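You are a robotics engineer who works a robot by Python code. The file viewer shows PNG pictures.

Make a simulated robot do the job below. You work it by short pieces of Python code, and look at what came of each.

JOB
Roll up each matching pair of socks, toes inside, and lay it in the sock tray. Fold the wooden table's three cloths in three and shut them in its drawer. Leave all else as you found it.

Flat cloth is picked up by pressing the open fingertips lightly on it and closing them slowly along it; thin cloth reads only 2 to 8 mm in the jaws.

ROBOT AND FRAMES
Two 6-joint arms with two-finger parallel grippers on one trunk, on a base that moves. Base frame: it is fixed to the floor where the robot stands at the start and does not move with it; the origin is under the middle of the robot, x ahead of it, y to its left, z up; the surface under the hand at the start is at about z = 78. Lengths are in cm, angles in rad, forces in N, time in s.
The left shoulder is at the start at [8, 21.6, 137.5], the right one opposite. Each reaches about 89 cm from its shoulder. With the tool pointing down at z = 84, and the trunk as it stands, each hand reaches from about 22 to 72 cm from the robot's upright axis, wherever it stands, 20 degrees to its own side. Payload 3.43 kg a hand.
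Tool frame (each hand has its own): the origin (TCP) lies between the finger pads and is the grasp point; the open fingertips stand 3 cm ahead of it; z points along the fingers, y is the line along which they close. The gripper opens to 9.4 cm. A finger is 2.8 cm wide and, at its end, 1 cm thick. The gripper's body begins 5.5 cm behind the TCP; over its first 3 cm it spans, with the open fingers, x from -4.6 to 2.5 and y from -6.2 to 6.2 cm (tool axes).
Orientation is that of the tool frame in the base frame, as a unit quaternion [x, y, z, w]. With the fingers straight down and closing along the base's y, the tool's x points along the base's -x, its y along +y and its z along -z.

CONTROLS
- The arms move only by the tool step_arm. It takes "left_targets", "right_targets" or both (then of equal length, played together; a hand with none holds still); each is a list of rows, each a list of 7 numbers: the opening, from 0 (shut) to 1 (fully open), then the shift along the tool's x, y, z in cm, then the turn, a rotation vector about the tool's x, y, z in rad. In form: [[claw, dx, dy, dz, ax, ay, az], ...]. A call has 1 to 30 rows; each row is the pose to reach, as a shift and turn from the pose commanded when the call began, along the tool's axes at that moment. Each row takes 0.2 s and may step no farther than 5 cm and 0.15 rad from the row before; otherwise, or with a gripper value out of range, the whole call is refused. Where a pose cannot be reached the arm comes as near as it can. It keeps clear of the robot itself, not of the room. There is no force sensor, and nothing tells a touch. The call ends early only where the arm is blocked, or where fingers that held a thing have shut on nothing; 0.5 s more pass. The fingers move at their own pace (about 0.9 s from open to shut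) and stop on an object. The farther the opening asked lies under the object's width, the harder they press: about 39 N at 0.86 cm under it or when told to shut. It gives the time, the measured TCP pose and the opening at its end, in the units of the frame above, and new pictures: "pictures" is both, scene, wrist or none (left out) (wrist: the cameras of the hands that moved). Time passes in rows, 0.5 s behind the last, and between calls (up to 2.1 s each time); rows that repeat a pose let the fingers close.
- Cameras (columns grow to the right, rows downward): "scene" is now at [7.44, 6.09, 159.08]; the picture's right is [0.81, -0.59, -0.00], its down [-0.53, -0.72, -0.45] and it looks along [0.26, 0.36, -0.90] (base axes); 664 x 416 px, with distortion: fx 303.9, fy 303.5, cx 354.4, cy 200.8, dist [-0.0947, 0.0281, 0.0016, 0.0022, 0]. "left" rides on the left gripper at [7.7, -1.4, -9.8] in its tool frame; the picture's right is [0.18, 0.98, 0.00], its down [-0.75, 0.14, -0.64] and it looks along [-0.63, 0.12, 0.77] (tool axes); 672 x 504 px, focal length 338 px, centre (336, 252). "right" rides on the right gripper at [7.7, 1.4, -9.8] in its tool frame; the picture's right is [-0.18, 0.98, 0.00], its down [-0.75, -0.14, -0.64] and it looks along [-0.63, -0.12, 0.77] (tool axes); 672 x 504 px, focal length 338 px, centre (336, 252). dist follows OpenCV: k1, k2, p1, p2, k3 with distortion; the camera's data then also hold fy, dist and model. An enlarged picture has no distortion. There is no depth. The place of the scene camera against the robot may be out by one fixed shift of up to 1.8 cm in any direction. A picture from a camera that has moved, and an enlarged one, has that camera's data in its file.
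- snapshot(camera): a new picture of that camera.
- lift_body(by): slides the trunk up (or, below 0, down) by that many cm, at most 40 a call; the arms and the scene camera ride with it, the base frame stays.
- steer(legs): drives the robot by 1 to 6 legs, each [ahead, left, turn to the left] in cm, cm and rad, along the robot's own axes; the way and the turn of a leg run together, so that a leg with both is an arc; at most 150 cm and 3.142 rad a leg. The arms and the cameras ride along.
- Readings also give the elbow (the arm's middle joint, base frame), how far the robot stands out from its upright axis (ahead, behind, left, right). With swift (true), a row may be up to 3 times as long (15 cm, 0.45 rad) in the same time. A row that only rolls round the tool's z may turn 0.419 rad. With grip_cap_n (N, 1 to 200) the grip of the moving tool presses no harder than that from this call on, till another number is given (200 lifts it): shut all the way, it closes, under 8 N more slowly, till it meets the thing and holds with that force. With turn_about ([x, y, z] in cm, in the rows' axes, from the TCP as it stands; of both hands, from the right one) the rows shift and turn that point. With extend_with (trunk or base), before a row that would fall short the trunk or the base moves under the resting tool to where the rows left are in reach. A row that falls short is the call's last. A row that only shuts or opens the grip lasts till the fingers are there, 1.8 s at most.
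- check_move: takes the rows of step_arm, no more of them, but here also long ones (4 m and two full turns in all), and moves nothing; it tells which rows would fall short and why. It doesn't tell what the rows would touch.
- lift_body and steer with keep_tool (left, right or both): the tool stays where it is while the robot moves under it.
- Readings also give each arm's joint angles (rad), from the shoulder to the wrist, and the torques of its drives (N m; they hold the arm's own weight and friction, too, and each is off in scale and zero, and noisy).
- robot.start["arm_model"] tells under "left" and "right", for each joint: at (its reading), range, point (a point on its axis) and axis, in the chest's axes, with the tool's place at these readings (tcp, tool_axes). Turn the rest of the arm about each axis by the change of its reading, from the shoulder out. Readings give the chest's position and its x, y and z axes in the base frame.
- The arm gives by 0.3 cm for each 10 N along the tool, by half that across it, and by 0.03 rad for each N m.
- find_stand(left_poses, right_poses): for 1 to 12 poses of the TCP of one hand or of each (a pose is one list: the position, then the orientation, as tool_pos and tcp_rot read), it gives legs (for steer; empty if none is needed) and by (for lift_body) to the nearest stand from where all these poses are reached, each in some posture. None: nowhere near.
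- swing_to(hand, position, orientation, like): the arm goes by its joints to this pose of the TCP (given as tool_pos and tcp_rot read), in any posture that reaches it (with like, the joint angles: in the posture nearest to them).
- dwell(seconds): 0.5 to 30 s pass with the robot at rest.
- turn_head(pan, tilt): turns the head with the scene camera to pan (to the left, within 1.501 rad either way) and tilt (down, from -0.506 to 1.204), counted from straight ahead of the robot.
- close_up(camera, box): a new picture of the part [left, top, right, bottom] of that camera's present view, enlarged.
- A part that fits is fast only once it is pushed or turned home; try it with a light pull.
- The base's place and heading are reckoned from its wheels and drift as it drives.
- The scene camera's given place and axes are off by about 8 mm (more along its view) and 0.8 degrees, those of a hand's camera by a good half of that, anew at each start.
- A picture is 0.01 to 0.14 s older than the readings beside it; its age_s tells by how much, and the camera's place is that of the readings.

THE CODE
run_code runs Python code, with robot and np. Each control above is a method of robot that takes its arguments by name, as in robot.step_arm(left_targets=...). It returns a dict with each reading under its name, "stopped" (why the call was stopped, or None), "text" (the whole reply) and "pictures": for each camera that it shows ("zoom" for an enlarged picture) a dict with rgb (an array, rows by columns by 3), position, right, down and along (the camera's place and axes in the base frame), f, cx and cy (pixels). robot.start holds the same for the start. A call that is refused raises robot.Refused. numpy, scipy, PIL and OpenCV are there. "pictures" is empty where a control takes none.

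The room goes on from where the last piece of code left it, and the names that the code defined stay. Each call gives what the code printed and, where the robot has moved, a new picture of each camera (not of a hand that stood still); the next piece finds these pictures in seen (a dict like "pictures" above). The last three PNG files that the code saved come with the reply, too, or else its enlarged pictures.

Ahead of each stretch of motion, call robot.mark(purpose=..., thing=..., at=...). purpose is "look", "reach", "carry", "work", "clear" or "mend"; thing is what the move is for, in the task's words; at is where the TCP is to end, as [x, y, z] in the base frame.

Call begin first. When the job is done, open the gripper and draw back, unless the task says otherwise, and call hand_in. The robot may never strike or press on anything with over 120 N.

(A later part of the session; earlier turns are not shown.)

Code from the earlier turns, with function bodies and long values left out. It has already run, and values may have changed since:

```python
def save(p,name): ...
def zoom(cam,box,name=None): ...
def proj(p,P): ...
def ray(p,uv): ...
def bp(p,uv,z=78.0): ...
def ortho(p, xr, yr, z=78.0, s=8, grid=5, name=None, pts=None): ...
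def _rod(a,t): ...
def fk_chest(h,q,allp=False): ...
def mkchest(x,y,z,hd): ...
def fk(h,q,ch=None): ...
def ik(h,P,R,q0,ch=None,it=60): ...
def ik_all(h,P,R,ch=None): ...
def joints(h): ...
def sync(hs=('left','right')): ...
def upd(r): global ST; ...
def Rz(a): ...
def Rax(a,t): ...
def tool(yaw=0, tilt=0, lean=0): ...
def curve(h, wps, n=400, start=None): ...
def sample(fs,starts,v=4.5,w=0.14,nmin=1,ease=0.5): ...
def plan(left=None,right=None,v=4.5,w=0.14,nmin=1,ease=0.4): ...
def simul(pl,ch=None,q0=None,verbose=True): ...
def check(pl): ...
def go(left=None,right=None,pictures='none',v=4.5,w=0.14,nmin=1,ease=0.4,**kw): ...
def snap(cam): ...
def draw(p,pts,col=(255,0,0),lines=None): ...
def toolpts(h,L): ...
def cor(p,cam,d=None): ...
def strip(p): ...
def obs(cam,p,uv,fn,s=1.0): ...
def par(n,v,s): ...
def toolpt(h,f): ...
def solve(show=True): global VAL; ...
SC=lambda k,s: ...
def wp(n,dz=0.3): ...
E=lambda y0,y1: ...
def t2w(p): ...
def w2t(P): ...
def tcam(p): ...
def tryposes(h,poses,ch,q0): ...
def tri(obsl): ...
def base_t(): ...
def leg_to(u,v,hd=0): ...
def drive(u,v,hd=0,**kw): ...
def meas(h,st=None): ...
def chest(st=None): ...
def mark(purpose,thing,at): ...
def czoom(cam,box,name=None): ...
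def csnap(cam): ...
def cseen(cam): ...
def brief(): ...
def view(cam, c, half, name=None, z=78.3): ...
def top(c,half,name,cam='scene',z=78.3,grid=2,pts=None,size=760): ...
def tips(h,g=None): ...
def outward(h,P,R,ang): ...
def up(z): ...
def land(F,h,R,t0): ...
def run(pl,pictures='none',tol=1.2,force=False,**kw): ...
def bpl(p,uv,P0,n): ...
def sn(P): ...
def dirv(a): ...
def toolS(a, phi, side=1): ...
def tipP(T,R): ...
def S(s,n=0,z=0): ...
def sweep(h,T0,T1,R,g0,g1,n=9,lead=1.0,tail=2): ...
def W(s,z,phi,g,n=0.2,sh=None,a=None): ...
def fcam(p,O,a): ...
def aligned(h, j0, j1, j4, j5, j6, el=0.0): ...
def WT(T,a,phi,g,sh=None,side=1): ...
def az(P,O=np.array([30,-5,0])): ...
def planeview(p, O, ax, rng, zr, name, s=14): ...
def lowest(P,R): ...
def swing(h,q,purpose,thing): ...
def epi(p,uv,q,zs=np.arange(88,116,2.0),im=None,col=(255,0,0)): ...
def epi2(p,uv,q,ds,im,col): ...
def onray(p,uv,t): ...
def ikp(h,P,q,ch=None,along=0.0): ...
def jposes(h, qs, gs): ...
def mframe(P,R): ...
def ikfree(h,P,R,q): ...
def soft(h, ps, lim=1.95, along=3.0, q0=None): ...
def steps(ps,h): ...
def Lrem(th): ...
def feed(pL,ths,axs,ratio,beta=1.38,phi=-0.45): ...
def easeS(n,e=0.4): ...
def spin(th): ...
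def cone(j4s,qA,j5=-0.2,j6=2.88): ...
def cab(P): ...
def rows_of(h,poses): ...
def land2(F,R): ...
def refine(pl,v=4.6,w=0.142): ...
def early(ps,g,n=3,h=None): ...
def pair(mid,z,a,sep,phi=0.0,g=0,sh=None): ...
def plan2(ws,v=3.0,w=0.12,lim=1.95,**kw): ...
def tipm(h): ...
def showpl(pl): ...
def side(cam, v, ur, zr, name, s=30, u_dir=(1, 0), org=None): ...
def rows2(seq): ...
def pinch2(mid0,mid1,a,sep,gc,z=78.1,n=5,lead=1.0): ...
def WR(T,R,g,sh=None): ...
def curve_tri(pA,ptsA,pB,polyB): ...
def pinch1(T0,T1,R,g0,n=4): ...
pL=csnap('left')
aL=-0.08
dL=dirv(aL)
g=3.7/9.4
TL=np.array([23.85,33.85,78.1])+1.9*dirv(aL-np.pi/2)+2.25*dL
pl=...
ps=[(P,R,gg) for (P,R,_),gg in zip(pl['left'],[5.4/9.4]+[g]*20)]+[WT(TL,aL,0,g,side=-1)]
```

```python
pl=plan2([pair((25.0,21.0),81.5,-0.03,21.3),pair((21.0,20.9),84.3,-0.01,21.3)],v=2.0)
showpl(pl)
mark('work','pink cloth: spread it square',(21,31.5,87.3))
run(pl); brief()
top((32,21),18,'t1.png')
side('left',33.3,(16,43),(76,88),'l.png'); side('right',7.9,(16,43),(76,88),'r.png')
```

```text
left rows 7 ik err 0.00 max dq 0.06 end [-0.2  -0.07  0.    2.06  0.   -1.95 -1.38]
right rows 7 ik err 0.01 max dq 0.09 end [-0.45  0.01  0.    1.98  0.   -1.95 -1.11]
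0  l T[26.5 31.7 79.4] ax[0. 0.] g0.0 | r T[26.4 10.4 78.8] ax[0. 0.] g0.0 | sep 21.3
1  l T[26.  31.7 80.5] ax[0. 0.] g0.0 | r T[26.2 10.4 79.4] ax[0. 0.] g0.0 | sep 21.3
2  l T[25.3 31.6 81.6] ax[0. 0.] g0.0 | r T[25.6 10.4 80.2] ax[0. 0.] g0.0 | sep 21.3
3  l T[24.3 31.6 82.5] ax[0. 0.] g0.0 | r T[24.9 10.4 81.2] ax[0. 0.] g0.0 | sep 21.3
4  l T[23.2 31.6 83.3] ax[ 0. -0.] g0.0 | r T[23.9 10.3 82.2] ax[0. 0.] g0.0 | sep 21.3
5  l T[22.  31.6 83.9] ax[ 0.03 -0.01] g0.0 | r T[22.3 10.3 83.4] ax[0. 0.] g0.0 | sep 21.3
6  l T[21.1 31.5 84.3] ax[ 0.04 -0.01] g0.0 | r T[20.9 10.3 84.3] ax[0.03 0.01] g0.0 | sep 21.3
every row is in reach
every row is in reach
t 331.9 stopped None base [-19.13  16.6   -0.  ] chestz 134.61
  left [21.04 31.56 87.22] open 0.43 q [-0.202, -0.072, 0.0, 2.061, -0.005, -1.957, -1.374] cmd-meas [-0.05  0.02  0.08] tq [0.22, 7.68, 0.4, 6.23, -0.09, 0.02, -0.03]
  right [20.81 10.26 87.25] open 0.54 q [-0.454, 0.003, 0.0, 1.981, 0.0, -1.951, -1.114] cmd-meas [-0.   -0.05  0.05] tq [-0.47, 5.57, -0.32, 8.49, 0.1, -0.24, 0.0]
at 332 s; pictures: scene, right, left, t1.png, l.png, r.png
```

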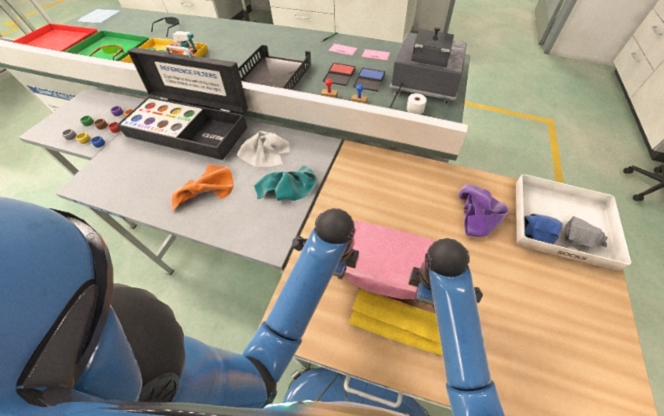

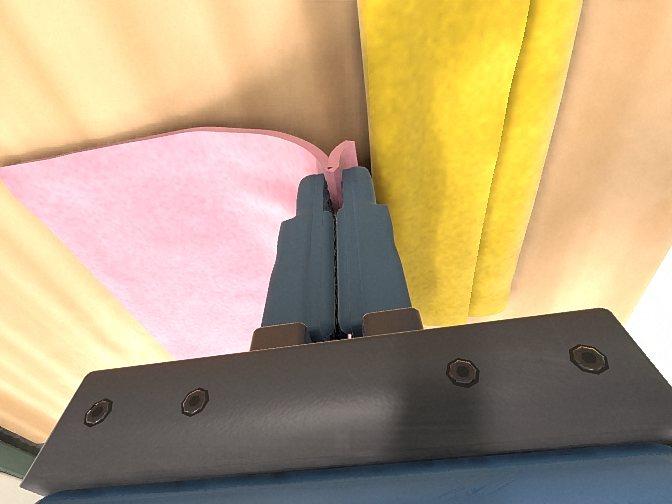

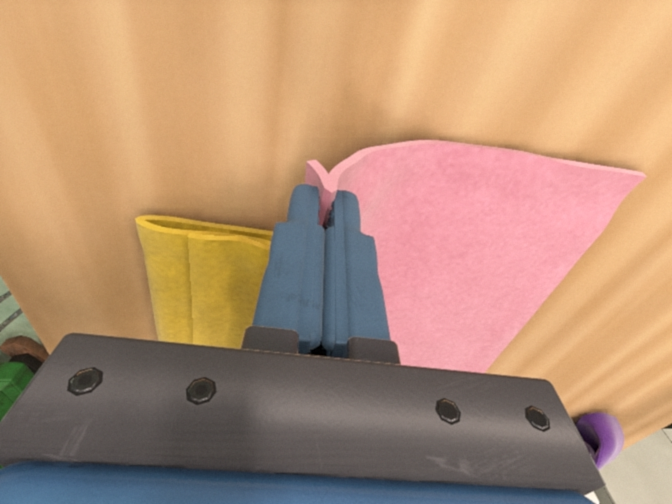

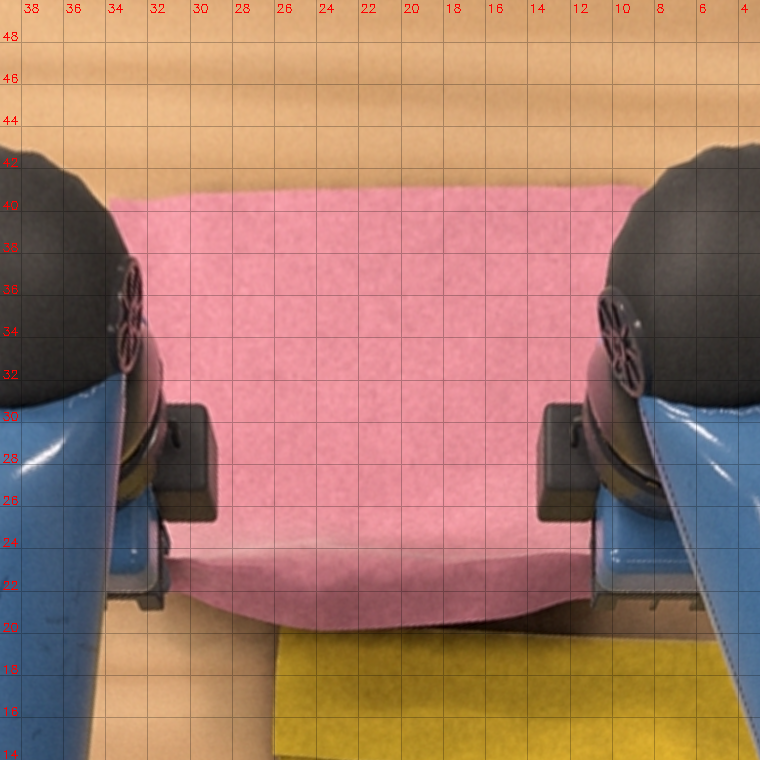

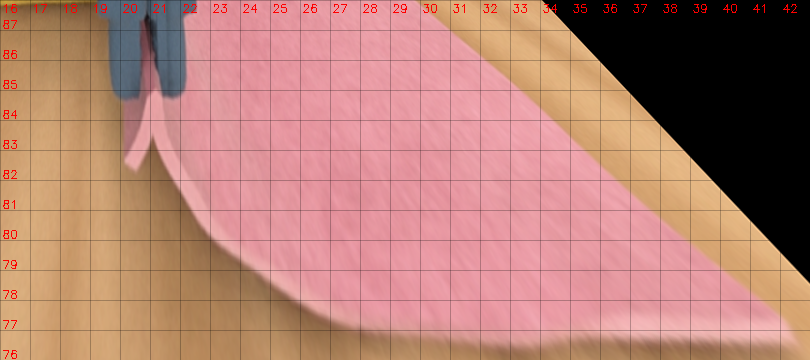

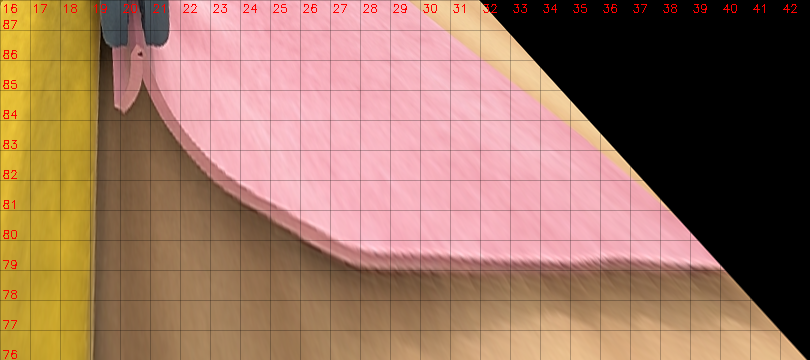

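```python
aP=0.03; vP=20.95
pl=plan2([pair((23.2,vP),84.6,aP,21.4),pair((25.3,vP),83.1,aP,21.4),pair((26.1,vP),81.2,aP,21.4),pair((26.15,vP),79.8,aP,21.4)],v=1.6)
simul(pl)
mark('work','pink cloth: first fold',(25.8,31.6,82.8))
run(pl); brief()
top((32,21),18,'t1.png')
side('left',33.7,(16,43),(76,88),'l.png'); side('right',8.3,(16,43),(76,88),'r.png')
```

```text
left rows 8 ik err 0.01 max dq 0.07 end [-0.17  0.05  0.    1.79 -0.   -1.83 -1.37]
right rows 8 ik err 0.00 max dq 0.07 end [-0.39  0.14  0.    1.68 -0.   -1.81 -1.21]
t 334.1 stopped None base [-19.13  16.6   -0.  ] chestz 134.61
  left [25.84 31.65 82.78] open 0.43 q [-0.173, 0.047, 0.0, 1.787, -0.003, -1.833, -1.361] cmd-meas [-0.01 -0.    0.02] tq [0.24, 9.81, 0.38, 6.16, -0.05, 0.02, 0.01]
  right [26.45 10.35 82.82] open 0.54 q [-0.396, 0.134, 0.0, 1.681, -0.002, -1.812, -1.216] cmd-meas [ 0.02 -0.1  -0.02] tq [-0.81, 6.86, -0.08, 9.03, -0.01, -0.16, 0.02]
at 334 s; pictures: scene, right, left, t1.png, l.png, r.png
```

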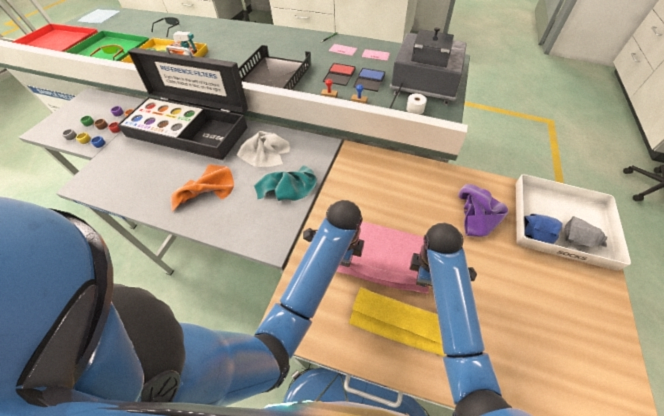

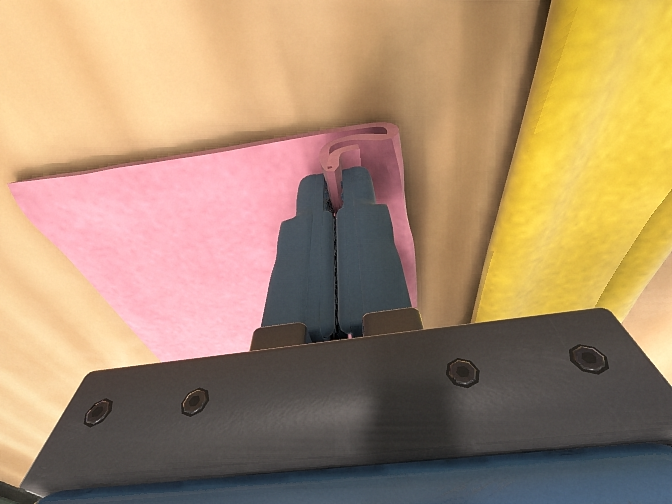

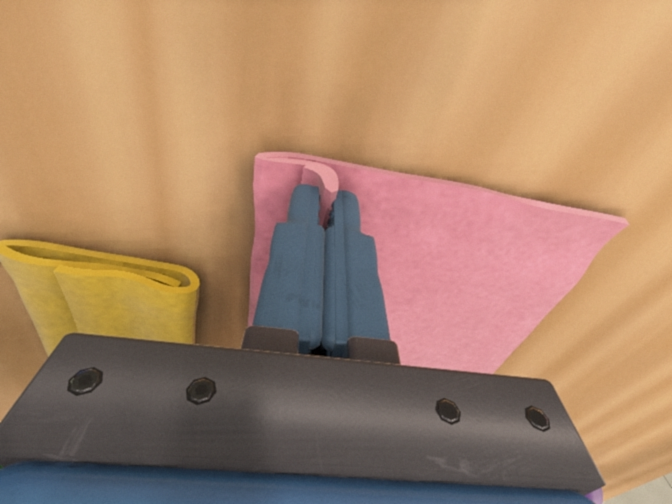

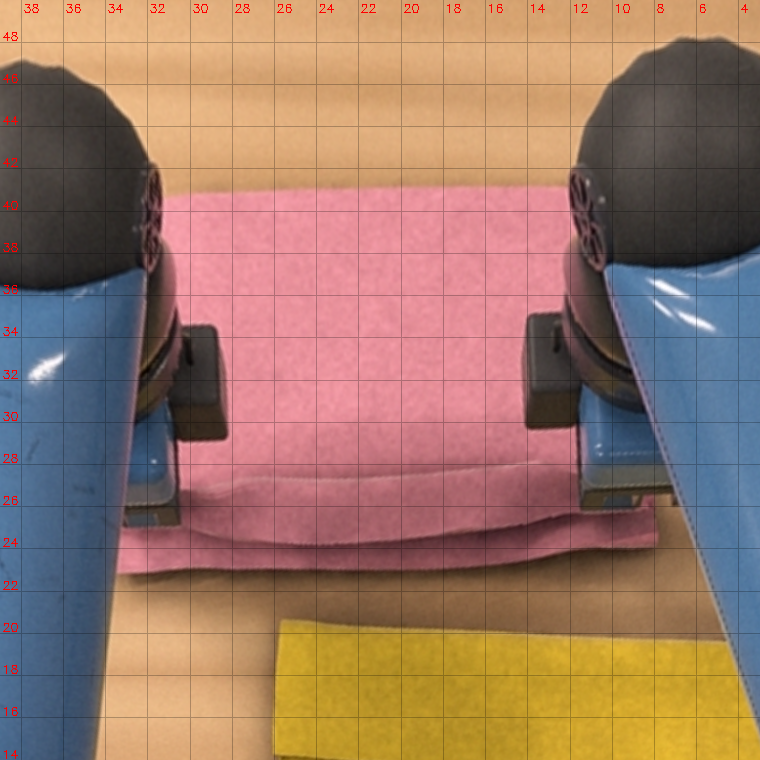

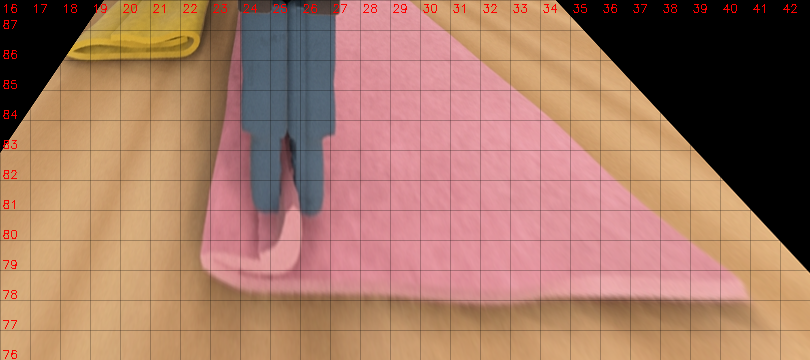

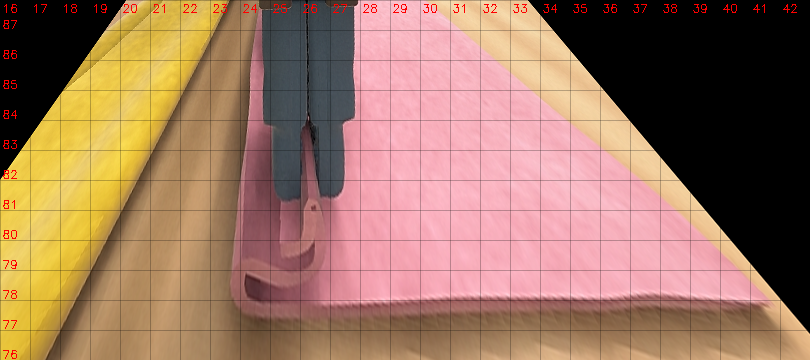

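```python
du=np.array([0.35,0.7,0.9,1.25,1.95,2.85,3.85,4.85,5.8,6.6]); gs=[0,0,1.6,2.8,3.8,4.0,4.0,4.0,4.0,4.0]; dz=[0,0,0,0,0,0,0,0,0.1,0.35]
aa=np.r_[0.022,np.full(9,0.015)]
pl=rows2([((26.15+d_,vP),79.8+z_,a_,21.4,0,g_) for d_,z_,g_,a_ in zip(du,dz,gs,aa)])
mark('clear','pink cloth: let go of the first flap',(32.6,31.6,83.1))
run(pl)
g=4.0/9.4
pl=plan2([pair((33.9,21.0),81.5,0.02,21.4,0,g),pair((37.0,21.1),81.4,0.028,21.5,0,g),pair((38.4,21.15),79.6,0.028,21.5,0,g),pair((38.45,21.15),78.1,0.028,21.5,0,g)],v=1.8)
simul(pl)
mark('reach','pink cloth, far corners',(38.15,31.9,81.1))
run(pl); brief()
top((32,21),18,'t1.png')
czoom('left',[100,100,504,403],'l.png'); czoom('right',[168,100,572,403],'r.png')
```

```text
left rows 7 ik err 0.00 max dq 0.08 end [-0.12  0.39  0.    1.27  0.   -1.66 -1.42]
right rows 7 ik err 0.00 max dq 0.09 end [-0.31  0.48  0.    1.12 -0.   -1.6  -1.3 ]
t 338.2 stopped None base [-19.13  16.6   -0.  ] chestz 134.64
  left [38.17 31.93 81.34] open 4.0 q [-0.122, 0.396, 0.0, 1.264, -0.002, -1.662, -1.412] cmd-meas [-0.02 -0.04 -0.24] tq [0.33, 13.15, 0.46, 4.77, 0.05, -0.1, -0.08]
  right [38.72 10.51 81.39] open 3.82 q [-0.307, 0.482, 0.0, 1.129, -0.002, -1.607, -1.295] cmd-meas [ 0.03 -0.11 -0.29] tq [-0.18, 9.2, 0.02, 6.85, 0.06, -0.27, -0.03]
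at 338 s; pictures: scene, right, left, t1.png, l.png, r.png
```

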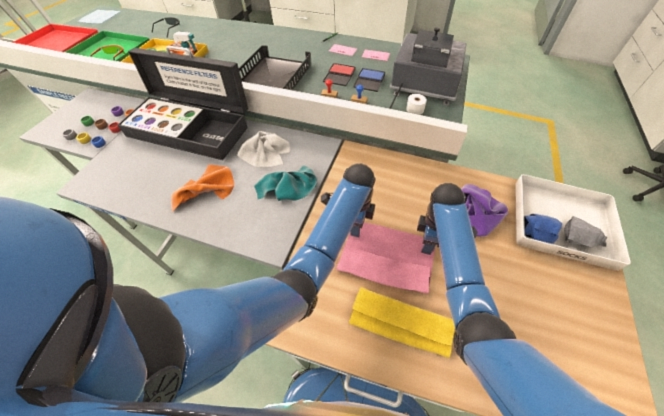

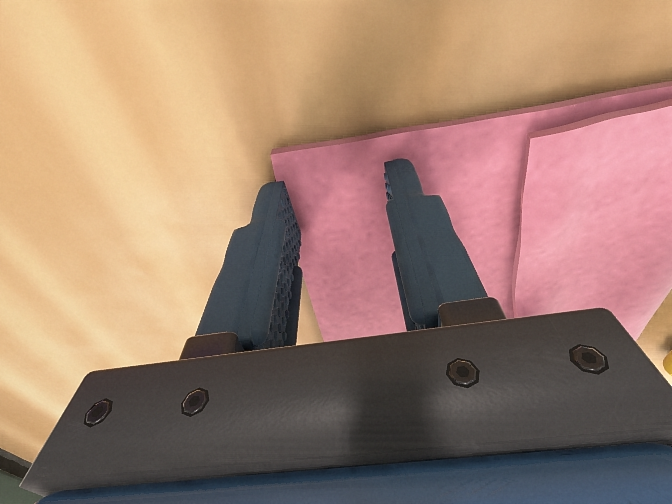

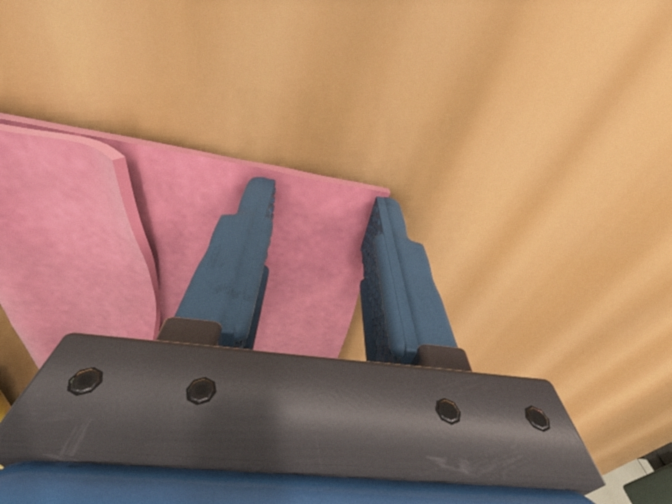

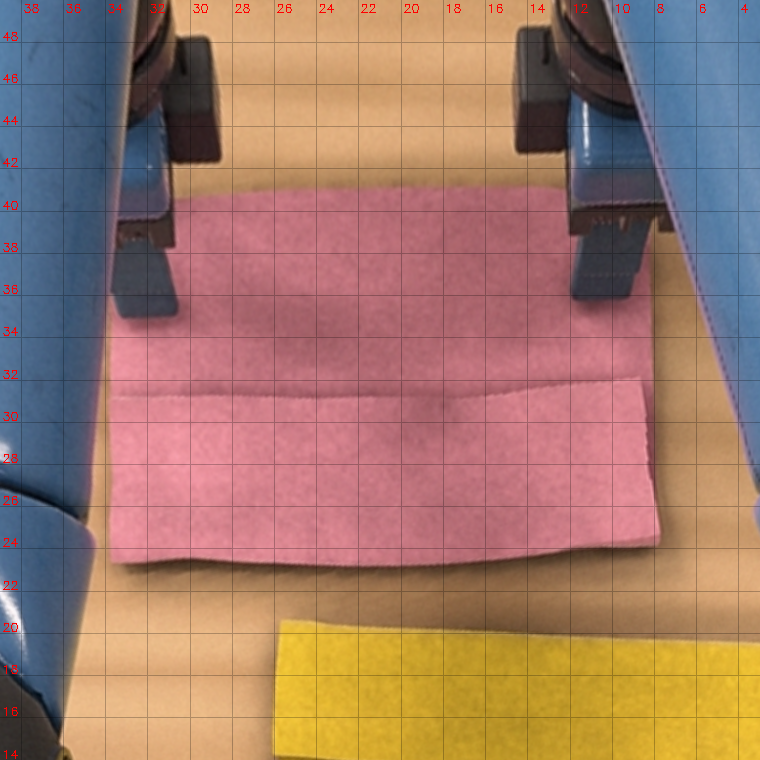

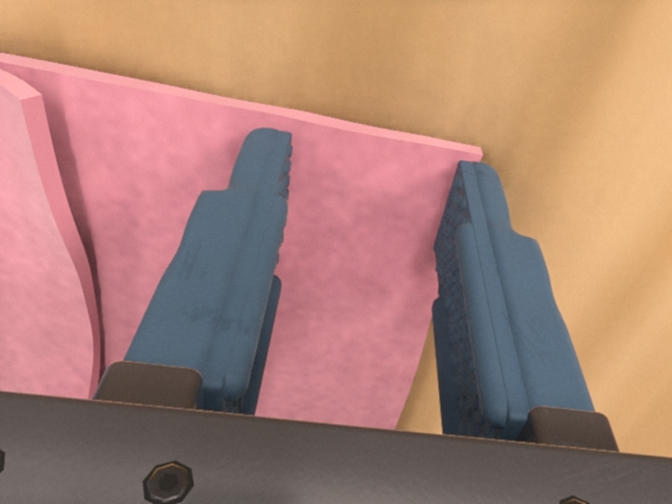

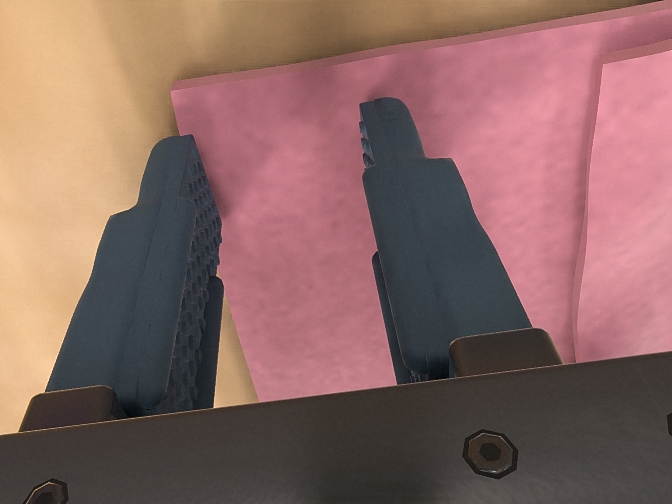

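```python
run(pinch2((38.45,21.15),(36.85,21.1),0.028,21.5,3.9)); brief()
czoom('left',[100,100,504,403],'l.png'); czoom('right',[168,100,572,403],'r.png'); top((32,21),18,'t1.png')
```

```text
t 340.4 stopped None base [-19.14  16.6   -0.  ] chestz 134.6
  left [36.58 31.8  81.45] open 0.43 q [-0.131, 0.346, 0.0, 1.347, -0.005, -1.696, -1.405] cmd-meas [-0.03  0.04 -0.  ] tq [-0.03, 13.62, 0.42, 6.09, -0.05, -0.09, 0.0]
  right [37.18 10.48 81.47] open 0.43 q [-0.318, 0.433, 0.0, 1.215, -0.003, -1.648, -1.285] cmd-meas [-0.03 -0.13 -0.02] tq [-0.29, 9.81, -0.32, 7.84, 0.13, -0.42, -0.03]
at 340 s; pictures: scene, right, left, l.png, r.png, t1.png
```

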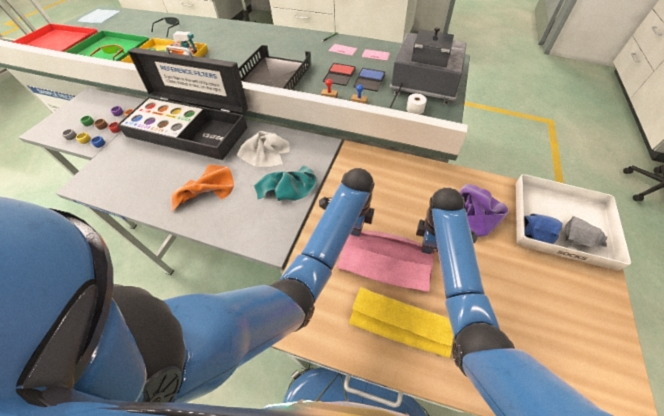

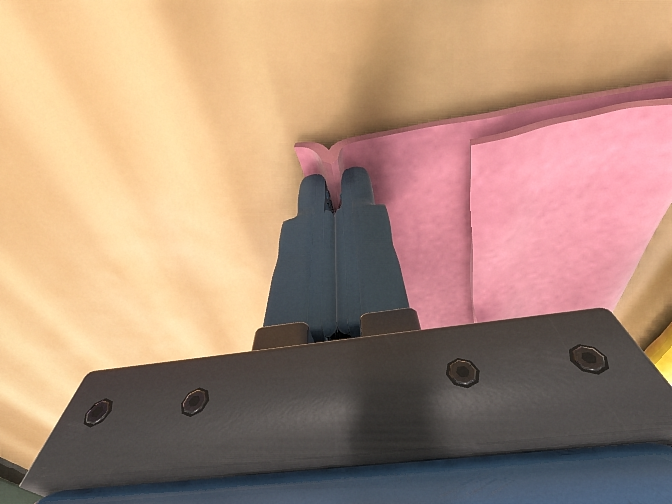

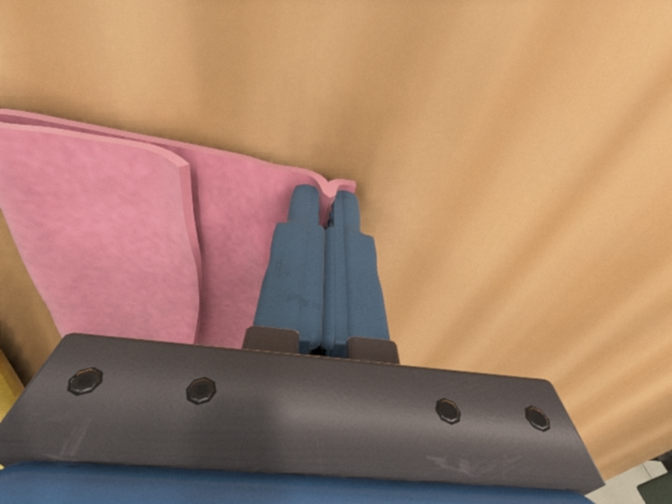

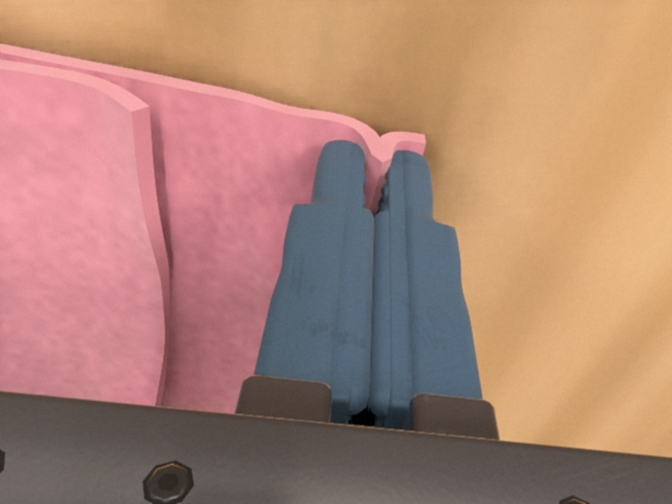

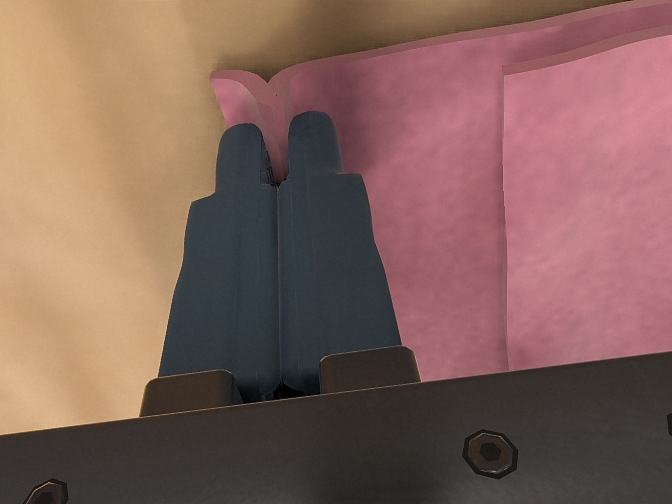

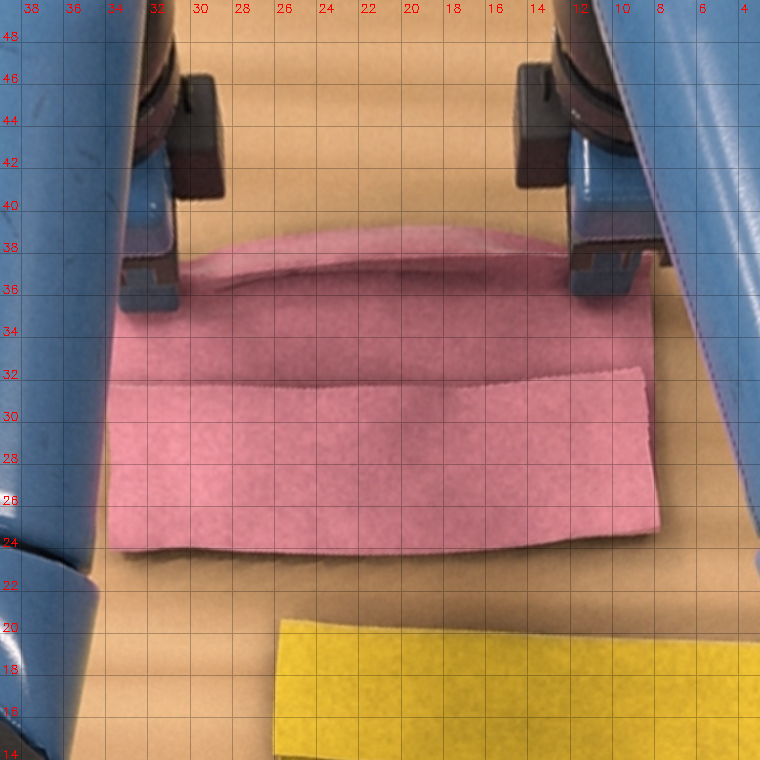

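```python
aP=0.05; vP=21.05
pl=plan2([pair((35.9,21.1),81.5,0.03,21.4),pair((33.0,vP),83.9,0.04,21.4),pair((30.0,vP),83.0,aP,21.4),pair((28.8,vP),80.7,aP,21.4)],v=1.8)
simul(pl)
mark('work','pink cloth: second fold',(28.3,31.7,83.7))
run(pl); brief()
top((29,21),16,'t1.png')
side('left',33.8,(16,43),(76,88),'l.png'); side('right',8.2,(16,43),(76,88),'r.png')
```

```text
left rows 10 ik err 0.00 max dq 0.07 end [-0.16  0.12  0.    1.73  0.   -1.85 -1.36]
right rows 10 ik err 0.00 max dq 0.08 end [-0.37  0.22  0.    1.6  -0.   -1.82 -1.26]
t 343.0 stopped None base [-19.13  16.6   -0.  ] chestz 134.61
  left [28.29 31.72 83.66] open 0.43 q [-0.161, 0.117, 0.0, 1.731, -0.005, -1.847, -1.353] cmd-meas [-0.03  0.01  0.04] tq [0.1, 10.34, 0.4, 6.35, -0.06, 0.04, 0.04]
  right [29.33 10.45 83.62] open 0.43 q [-0.374, 0.213, 0.0, 1.606, -0.003, -1.813, -1.253] cmd-meas [ 0.   -0.08  0.08] tq [0.43, 8.41, -0.16, 8.63, 0.13, -0.2, -0.07]
at 343 s; pictures: scene, right, left, t1.png, l.png, r.png
```

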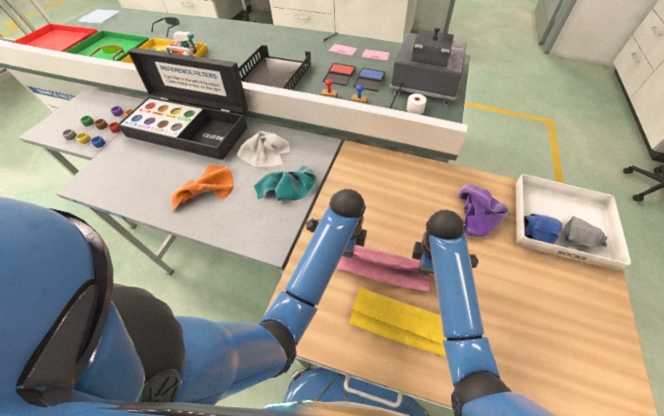

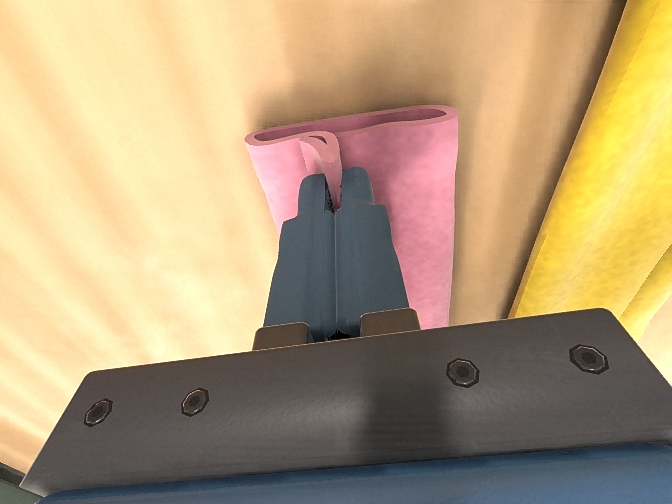

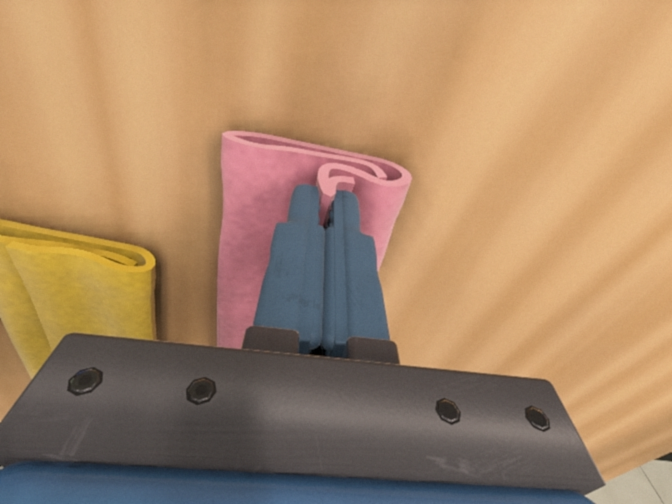

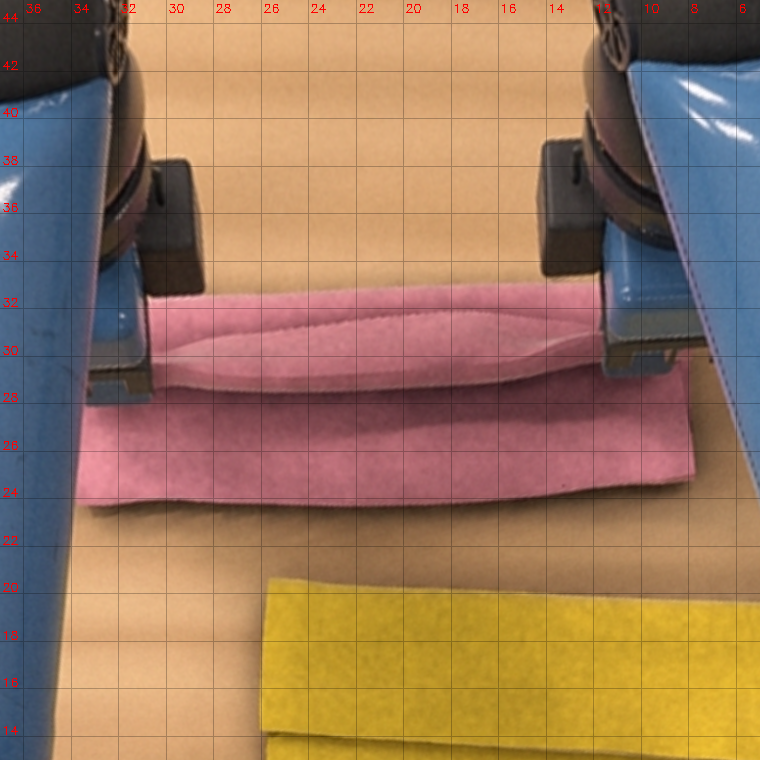

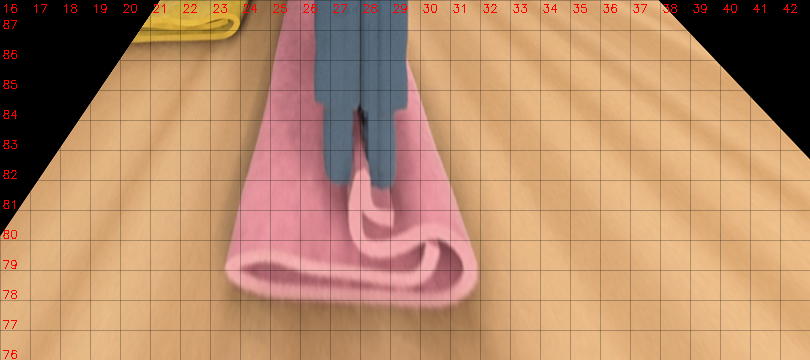

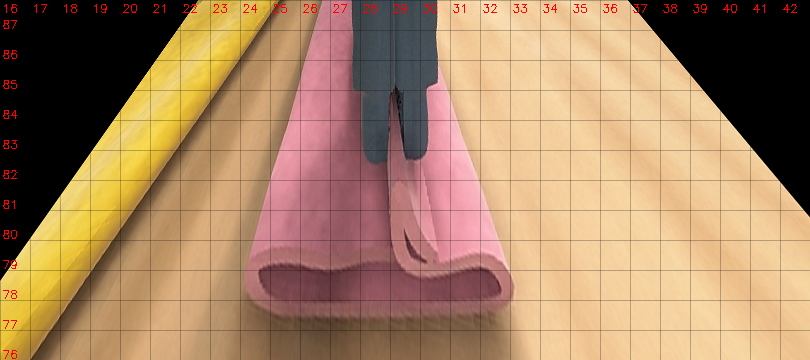

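```python
du=np.array([0.15,0.5,1.2,2.1,3.1,4.1,5.1,6.0,6.8,7.2,7.2]); gs=[1.6,2.8,3.8,4.0,4.0,4.0,4.0,4.0,4.0,4.0,4.0]; dz=[0.1,0,0,0,-0.05,-0.05,-0.05,0.1,1.0,2.6,4.4]
pl=rows2([((28.8-d_,vP),80.45+z_,aP,21.4,0,g_) for d_,z_,g_ in zip(du,dz,gs)])
simul(pl)
mark('clear','pink cloth: let go of the second flap',(21.1,31.7,87.8))
run(pl); brief()
top((23,19),18,'t1.png')
side('left',33.8,(16,43),(76,88),'l.png'); side('right',8.2,(16,43),(76,88),'r.png')
```

```text
left rows 11 ik err 0.01 max dq 0.08 end [-0.19 -0.08  0.    2.09  0.   -1.95 -1.32]
right rows 11 ik err 0.01 max dq 0.08 end [-0.44  0.03  0.    1.97 -0.   -1.95 -1.19]
t 345.8 stopped None base [-19.14  16.6   -0.  ] chestz 134.61
  left [20.91 31.71 87.78] open 3.96 q [-0.201, -0.082, 0.0, 2.091, -0.007, -1.951, -1.316] cmd-meas [-0.01  0.06  0.07] tq [0.22, 7.57, 0.34, 6.1, -0.03, 0.07, -0.05]
  right [22.01 10.39 87.79] open 3.96 q [-0.443, 0.033, 0.0, 1.965, -0.002, -1.951, -1.187] cmd-meas [-0.   -0.08  0.06] tq [0.41, 6.0, -0.11, 8.31, 0.01, -0.14, -0.05]
at 346 s; pictures: scene, right, left, t1.png, l.png, r.png
```

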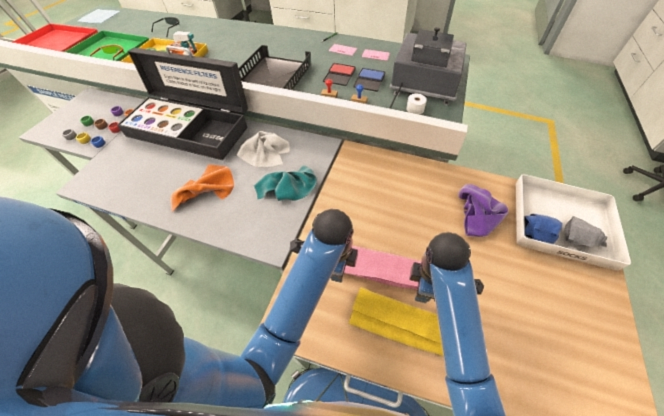

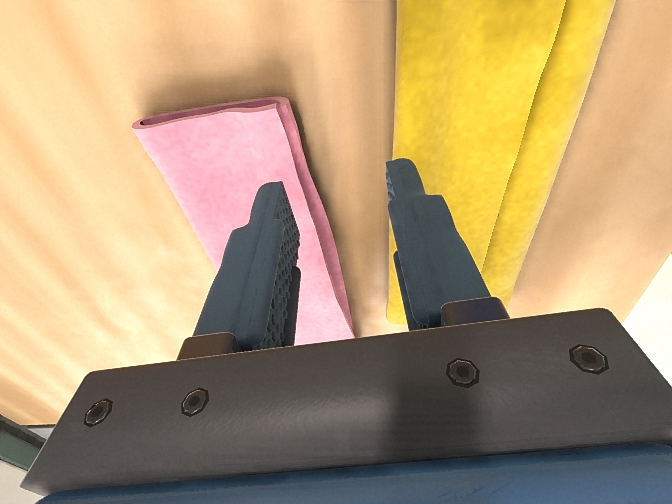

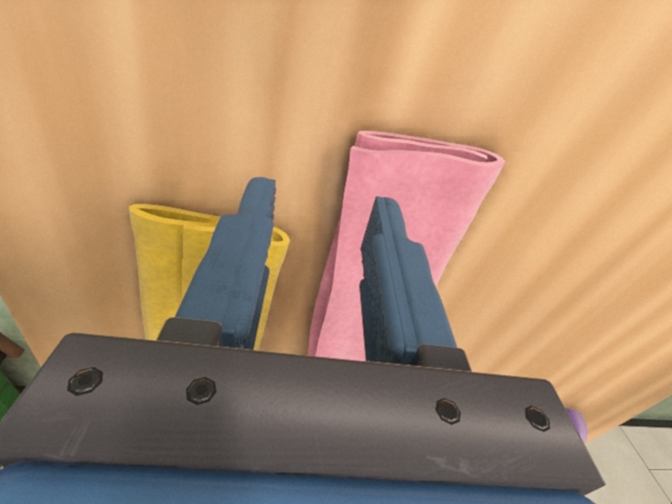

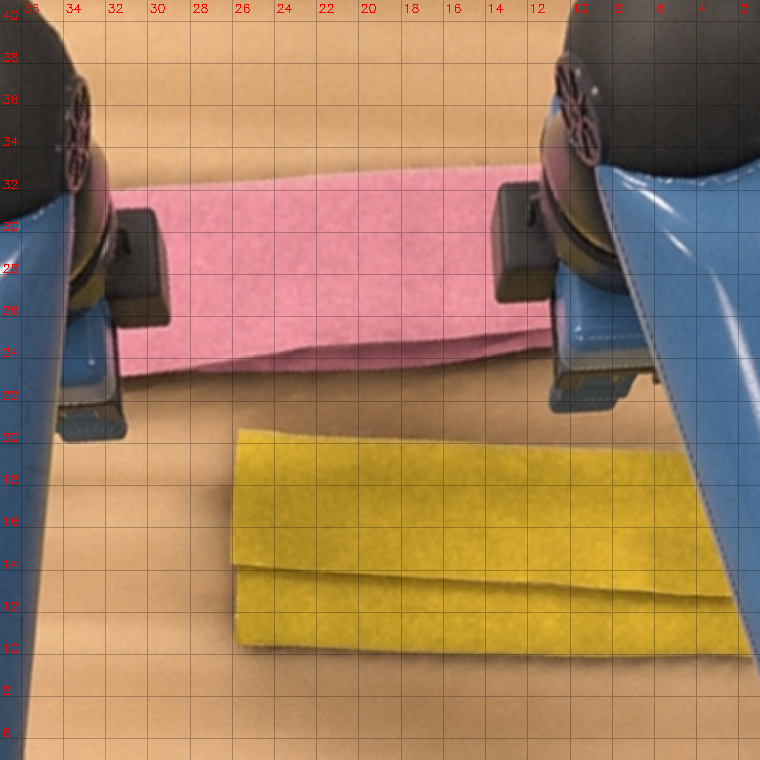

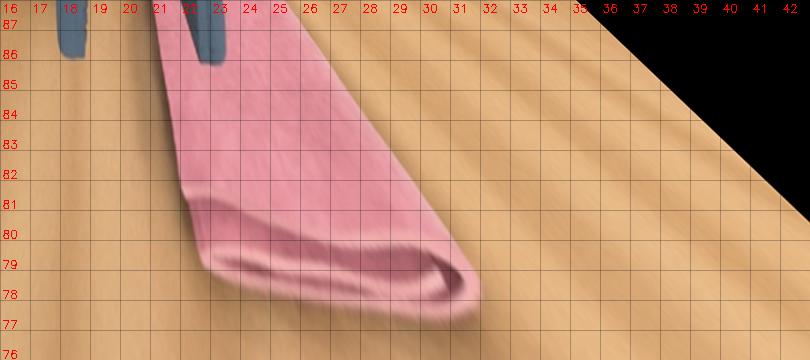

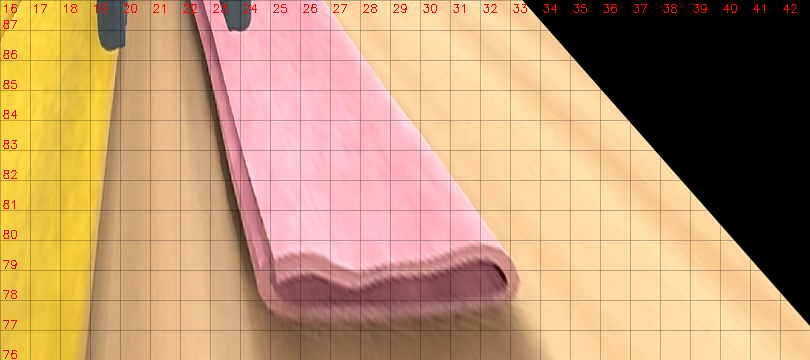

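```python
pA=view('scene',(55,-3),9,'a.png',z=80); top((55,-3),13,'t1.png',z=80,grid=1); czoom('left',[100,170,330,343],'l.png')
```

```text
at 346 s; pictures: a.png, t1.png, l.png
```

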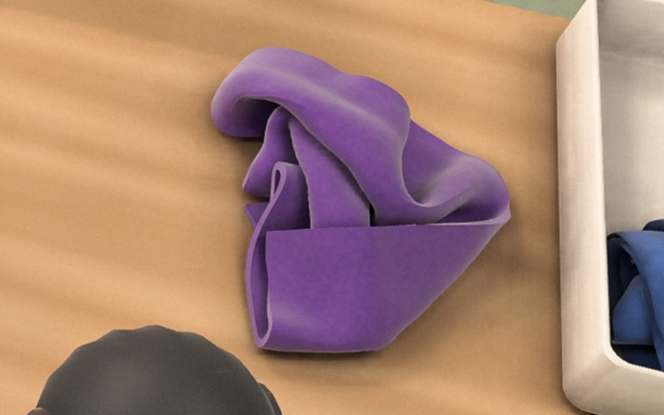

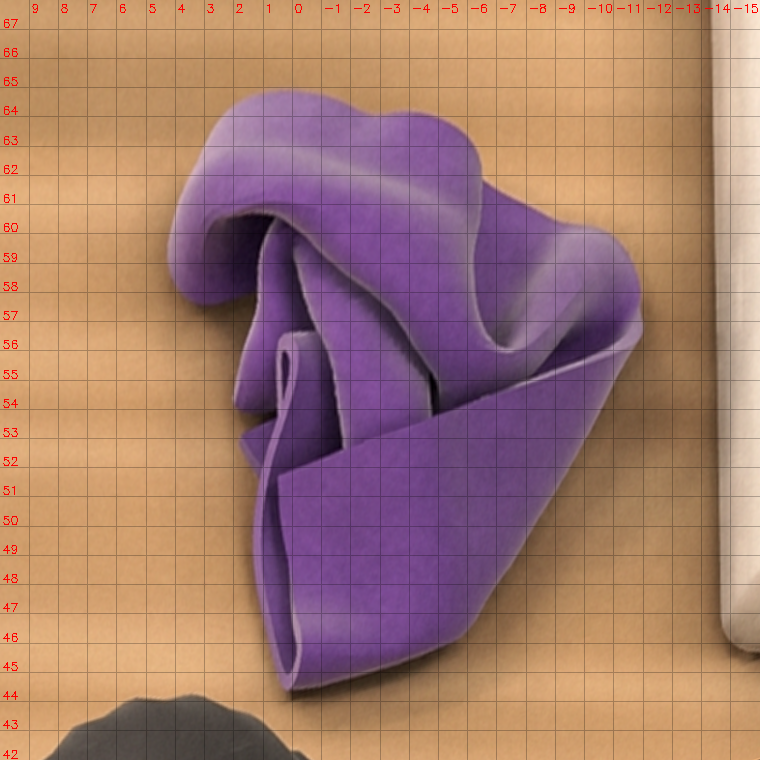

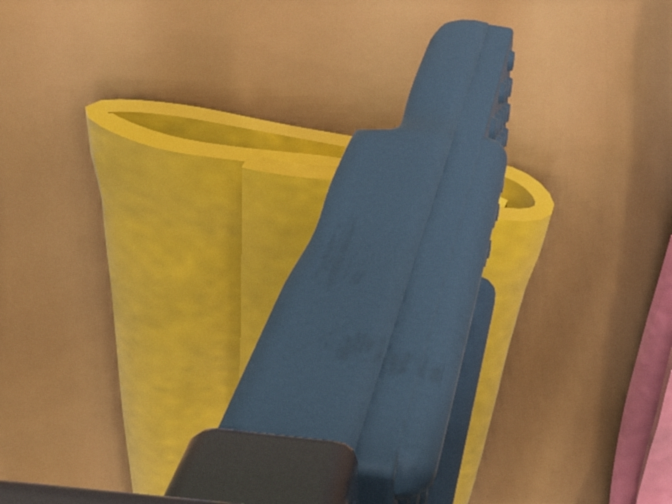

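```python
mark('reach','purple cloth',(21.4,2.1,87.8))
drive(-18.7,-13.0); brief()
pA2=view('scene',(55,-3),9,'a.png',z=80); top((35,-5),35,'t1.png',grid=5)
```

```text
stopped None base in table frame [-1.82813041e+01 -1.26077734e+01 -1.64372909e-04]
t 347.8 stopped None base [-18.28 -12.61  -0.  ] chestz 134.61
  left [21.1   2.44 87.84] open 3.96 q [-0.201, -0.082, 0.0, 2.089, -0.009, -1.951, -1.316] cmd-meas [0. 0. 0.] tq [0.49, 6.98, 0.37, 6.43, -0.13, 0.07, -0.05]
  right [ 22.25 -18.89  87.76] open 3.96 q [-0.442, 0.033, 0.0, 1.963, -0.002, -1.95, -1.187] cmd-meas [0. 0. 0.] tq [-0.65, 6.06, -0.19, 8.75, 0.1, -0.11, 0.0]
at 348 s; pictures: scene, right, left, a.png, t1.png
```

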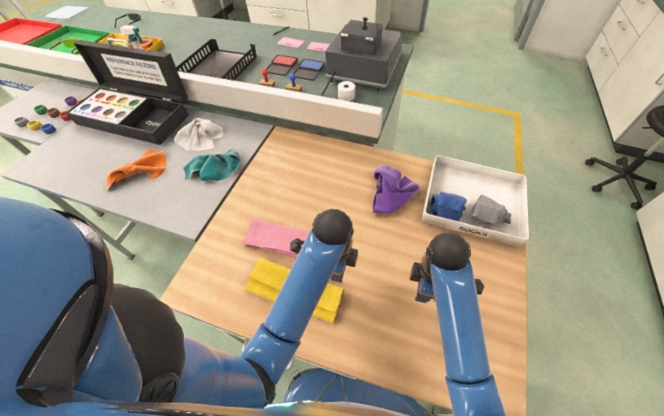

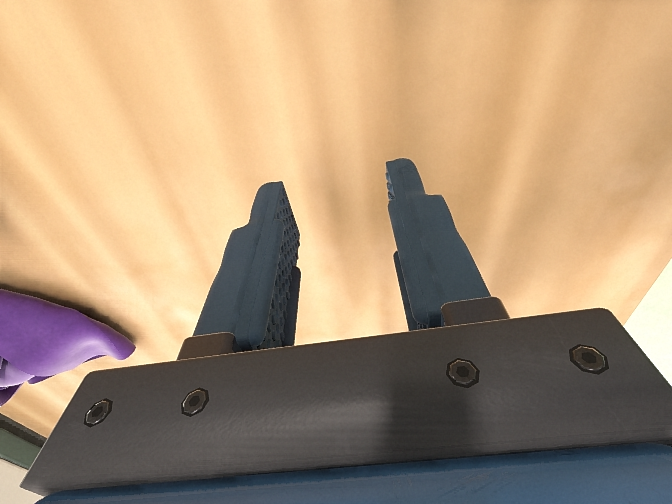

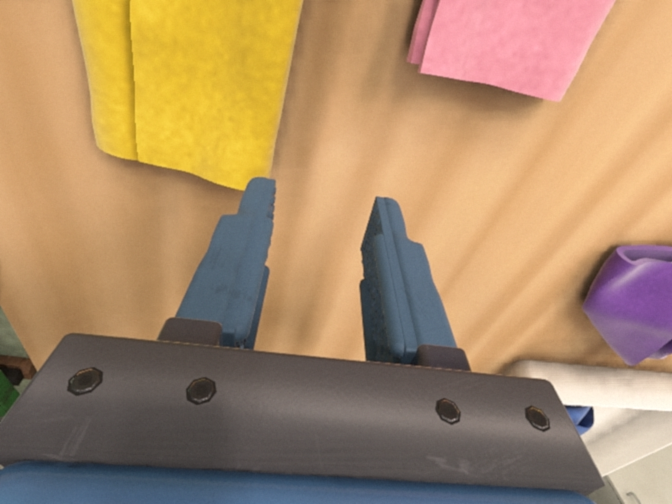

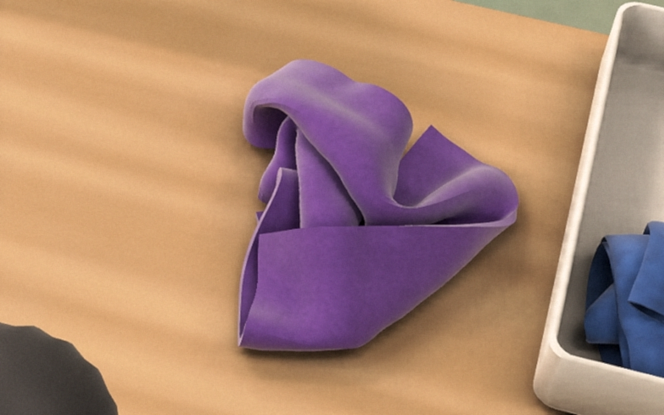

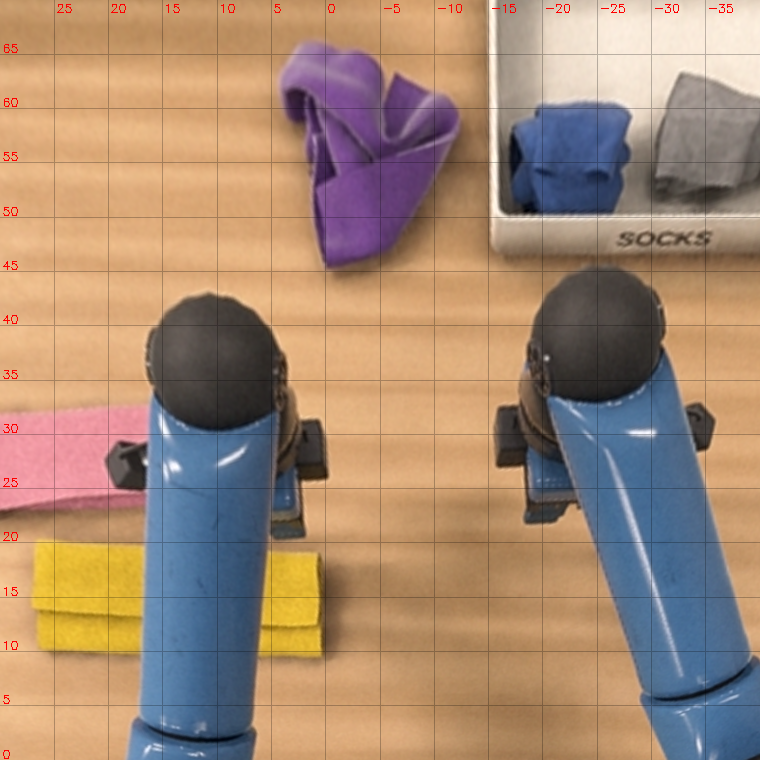

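```python
for n,a_,b_ in [('C',(266,232),(259,234)),('nose',(260,346),(240,346)),('c2',(245,204),(257,213)),('zig',(279,163),(281,169)),('right',(509,212),(517,213)),('bend',(378,349),(357,347))]:
    print(n,tri([(pA,a_),(pA2,b_)]).round(2))
Rp=toolS(0,-0.15,-1); g=4.0/9.4
pl=plan(left=[WT((33,0.5,86.3),0.03,-0.08,g,side=-1),WT((47.5,-1.5,85.5),0,-0.15,g,side=-1)],v=4.4)
pl=refine({'left':soft('left',pl['left'])}); showpl(pl)
```

```text
C [51.21  0.58 80.38]
nose [45.13 -0.19 78.67]
c2 [54.21  1.37 78.31]
zig [55.35  0.51 81.15]
right [ 58.04 -12.44  78.77]
bend [46.91 -6.08 78.65]
left rows 8 ik err 0.00 max dq 0.15 end [-0.18  0.6   0.    1.14 -0.02 -1.6  -1.39]
0  l T[23.7  2.  85.3] ax[ 0.07 -0.  ] g4.0 |
1  l T[26.8  1.5 85.8] ax[0.07 0.  ] g4.0 |
2  l T[30.4  0.9 86.2] ax[0.08 0.  ] g4.0 |
3  l T[34.3  0.3 86.3] ax[0.09 0.  ] g4.0 |
4  l T[38.2 -0.3 86.2] ax[0.1 0. ] g4.0 |
5  l T[41.9 -0.8 86.1] ax[0.12 0.  ] g4.0 |
6  l T[45.1 -1.2 85.8] ax[0.14 0.  ] g4.0 |
7  l T[47.5 -1.5 85.5] ax[ 0.15 -0.  ] g4.0 |
every row is in reach
every row is in reach
at 348 s; pictures: scene
```

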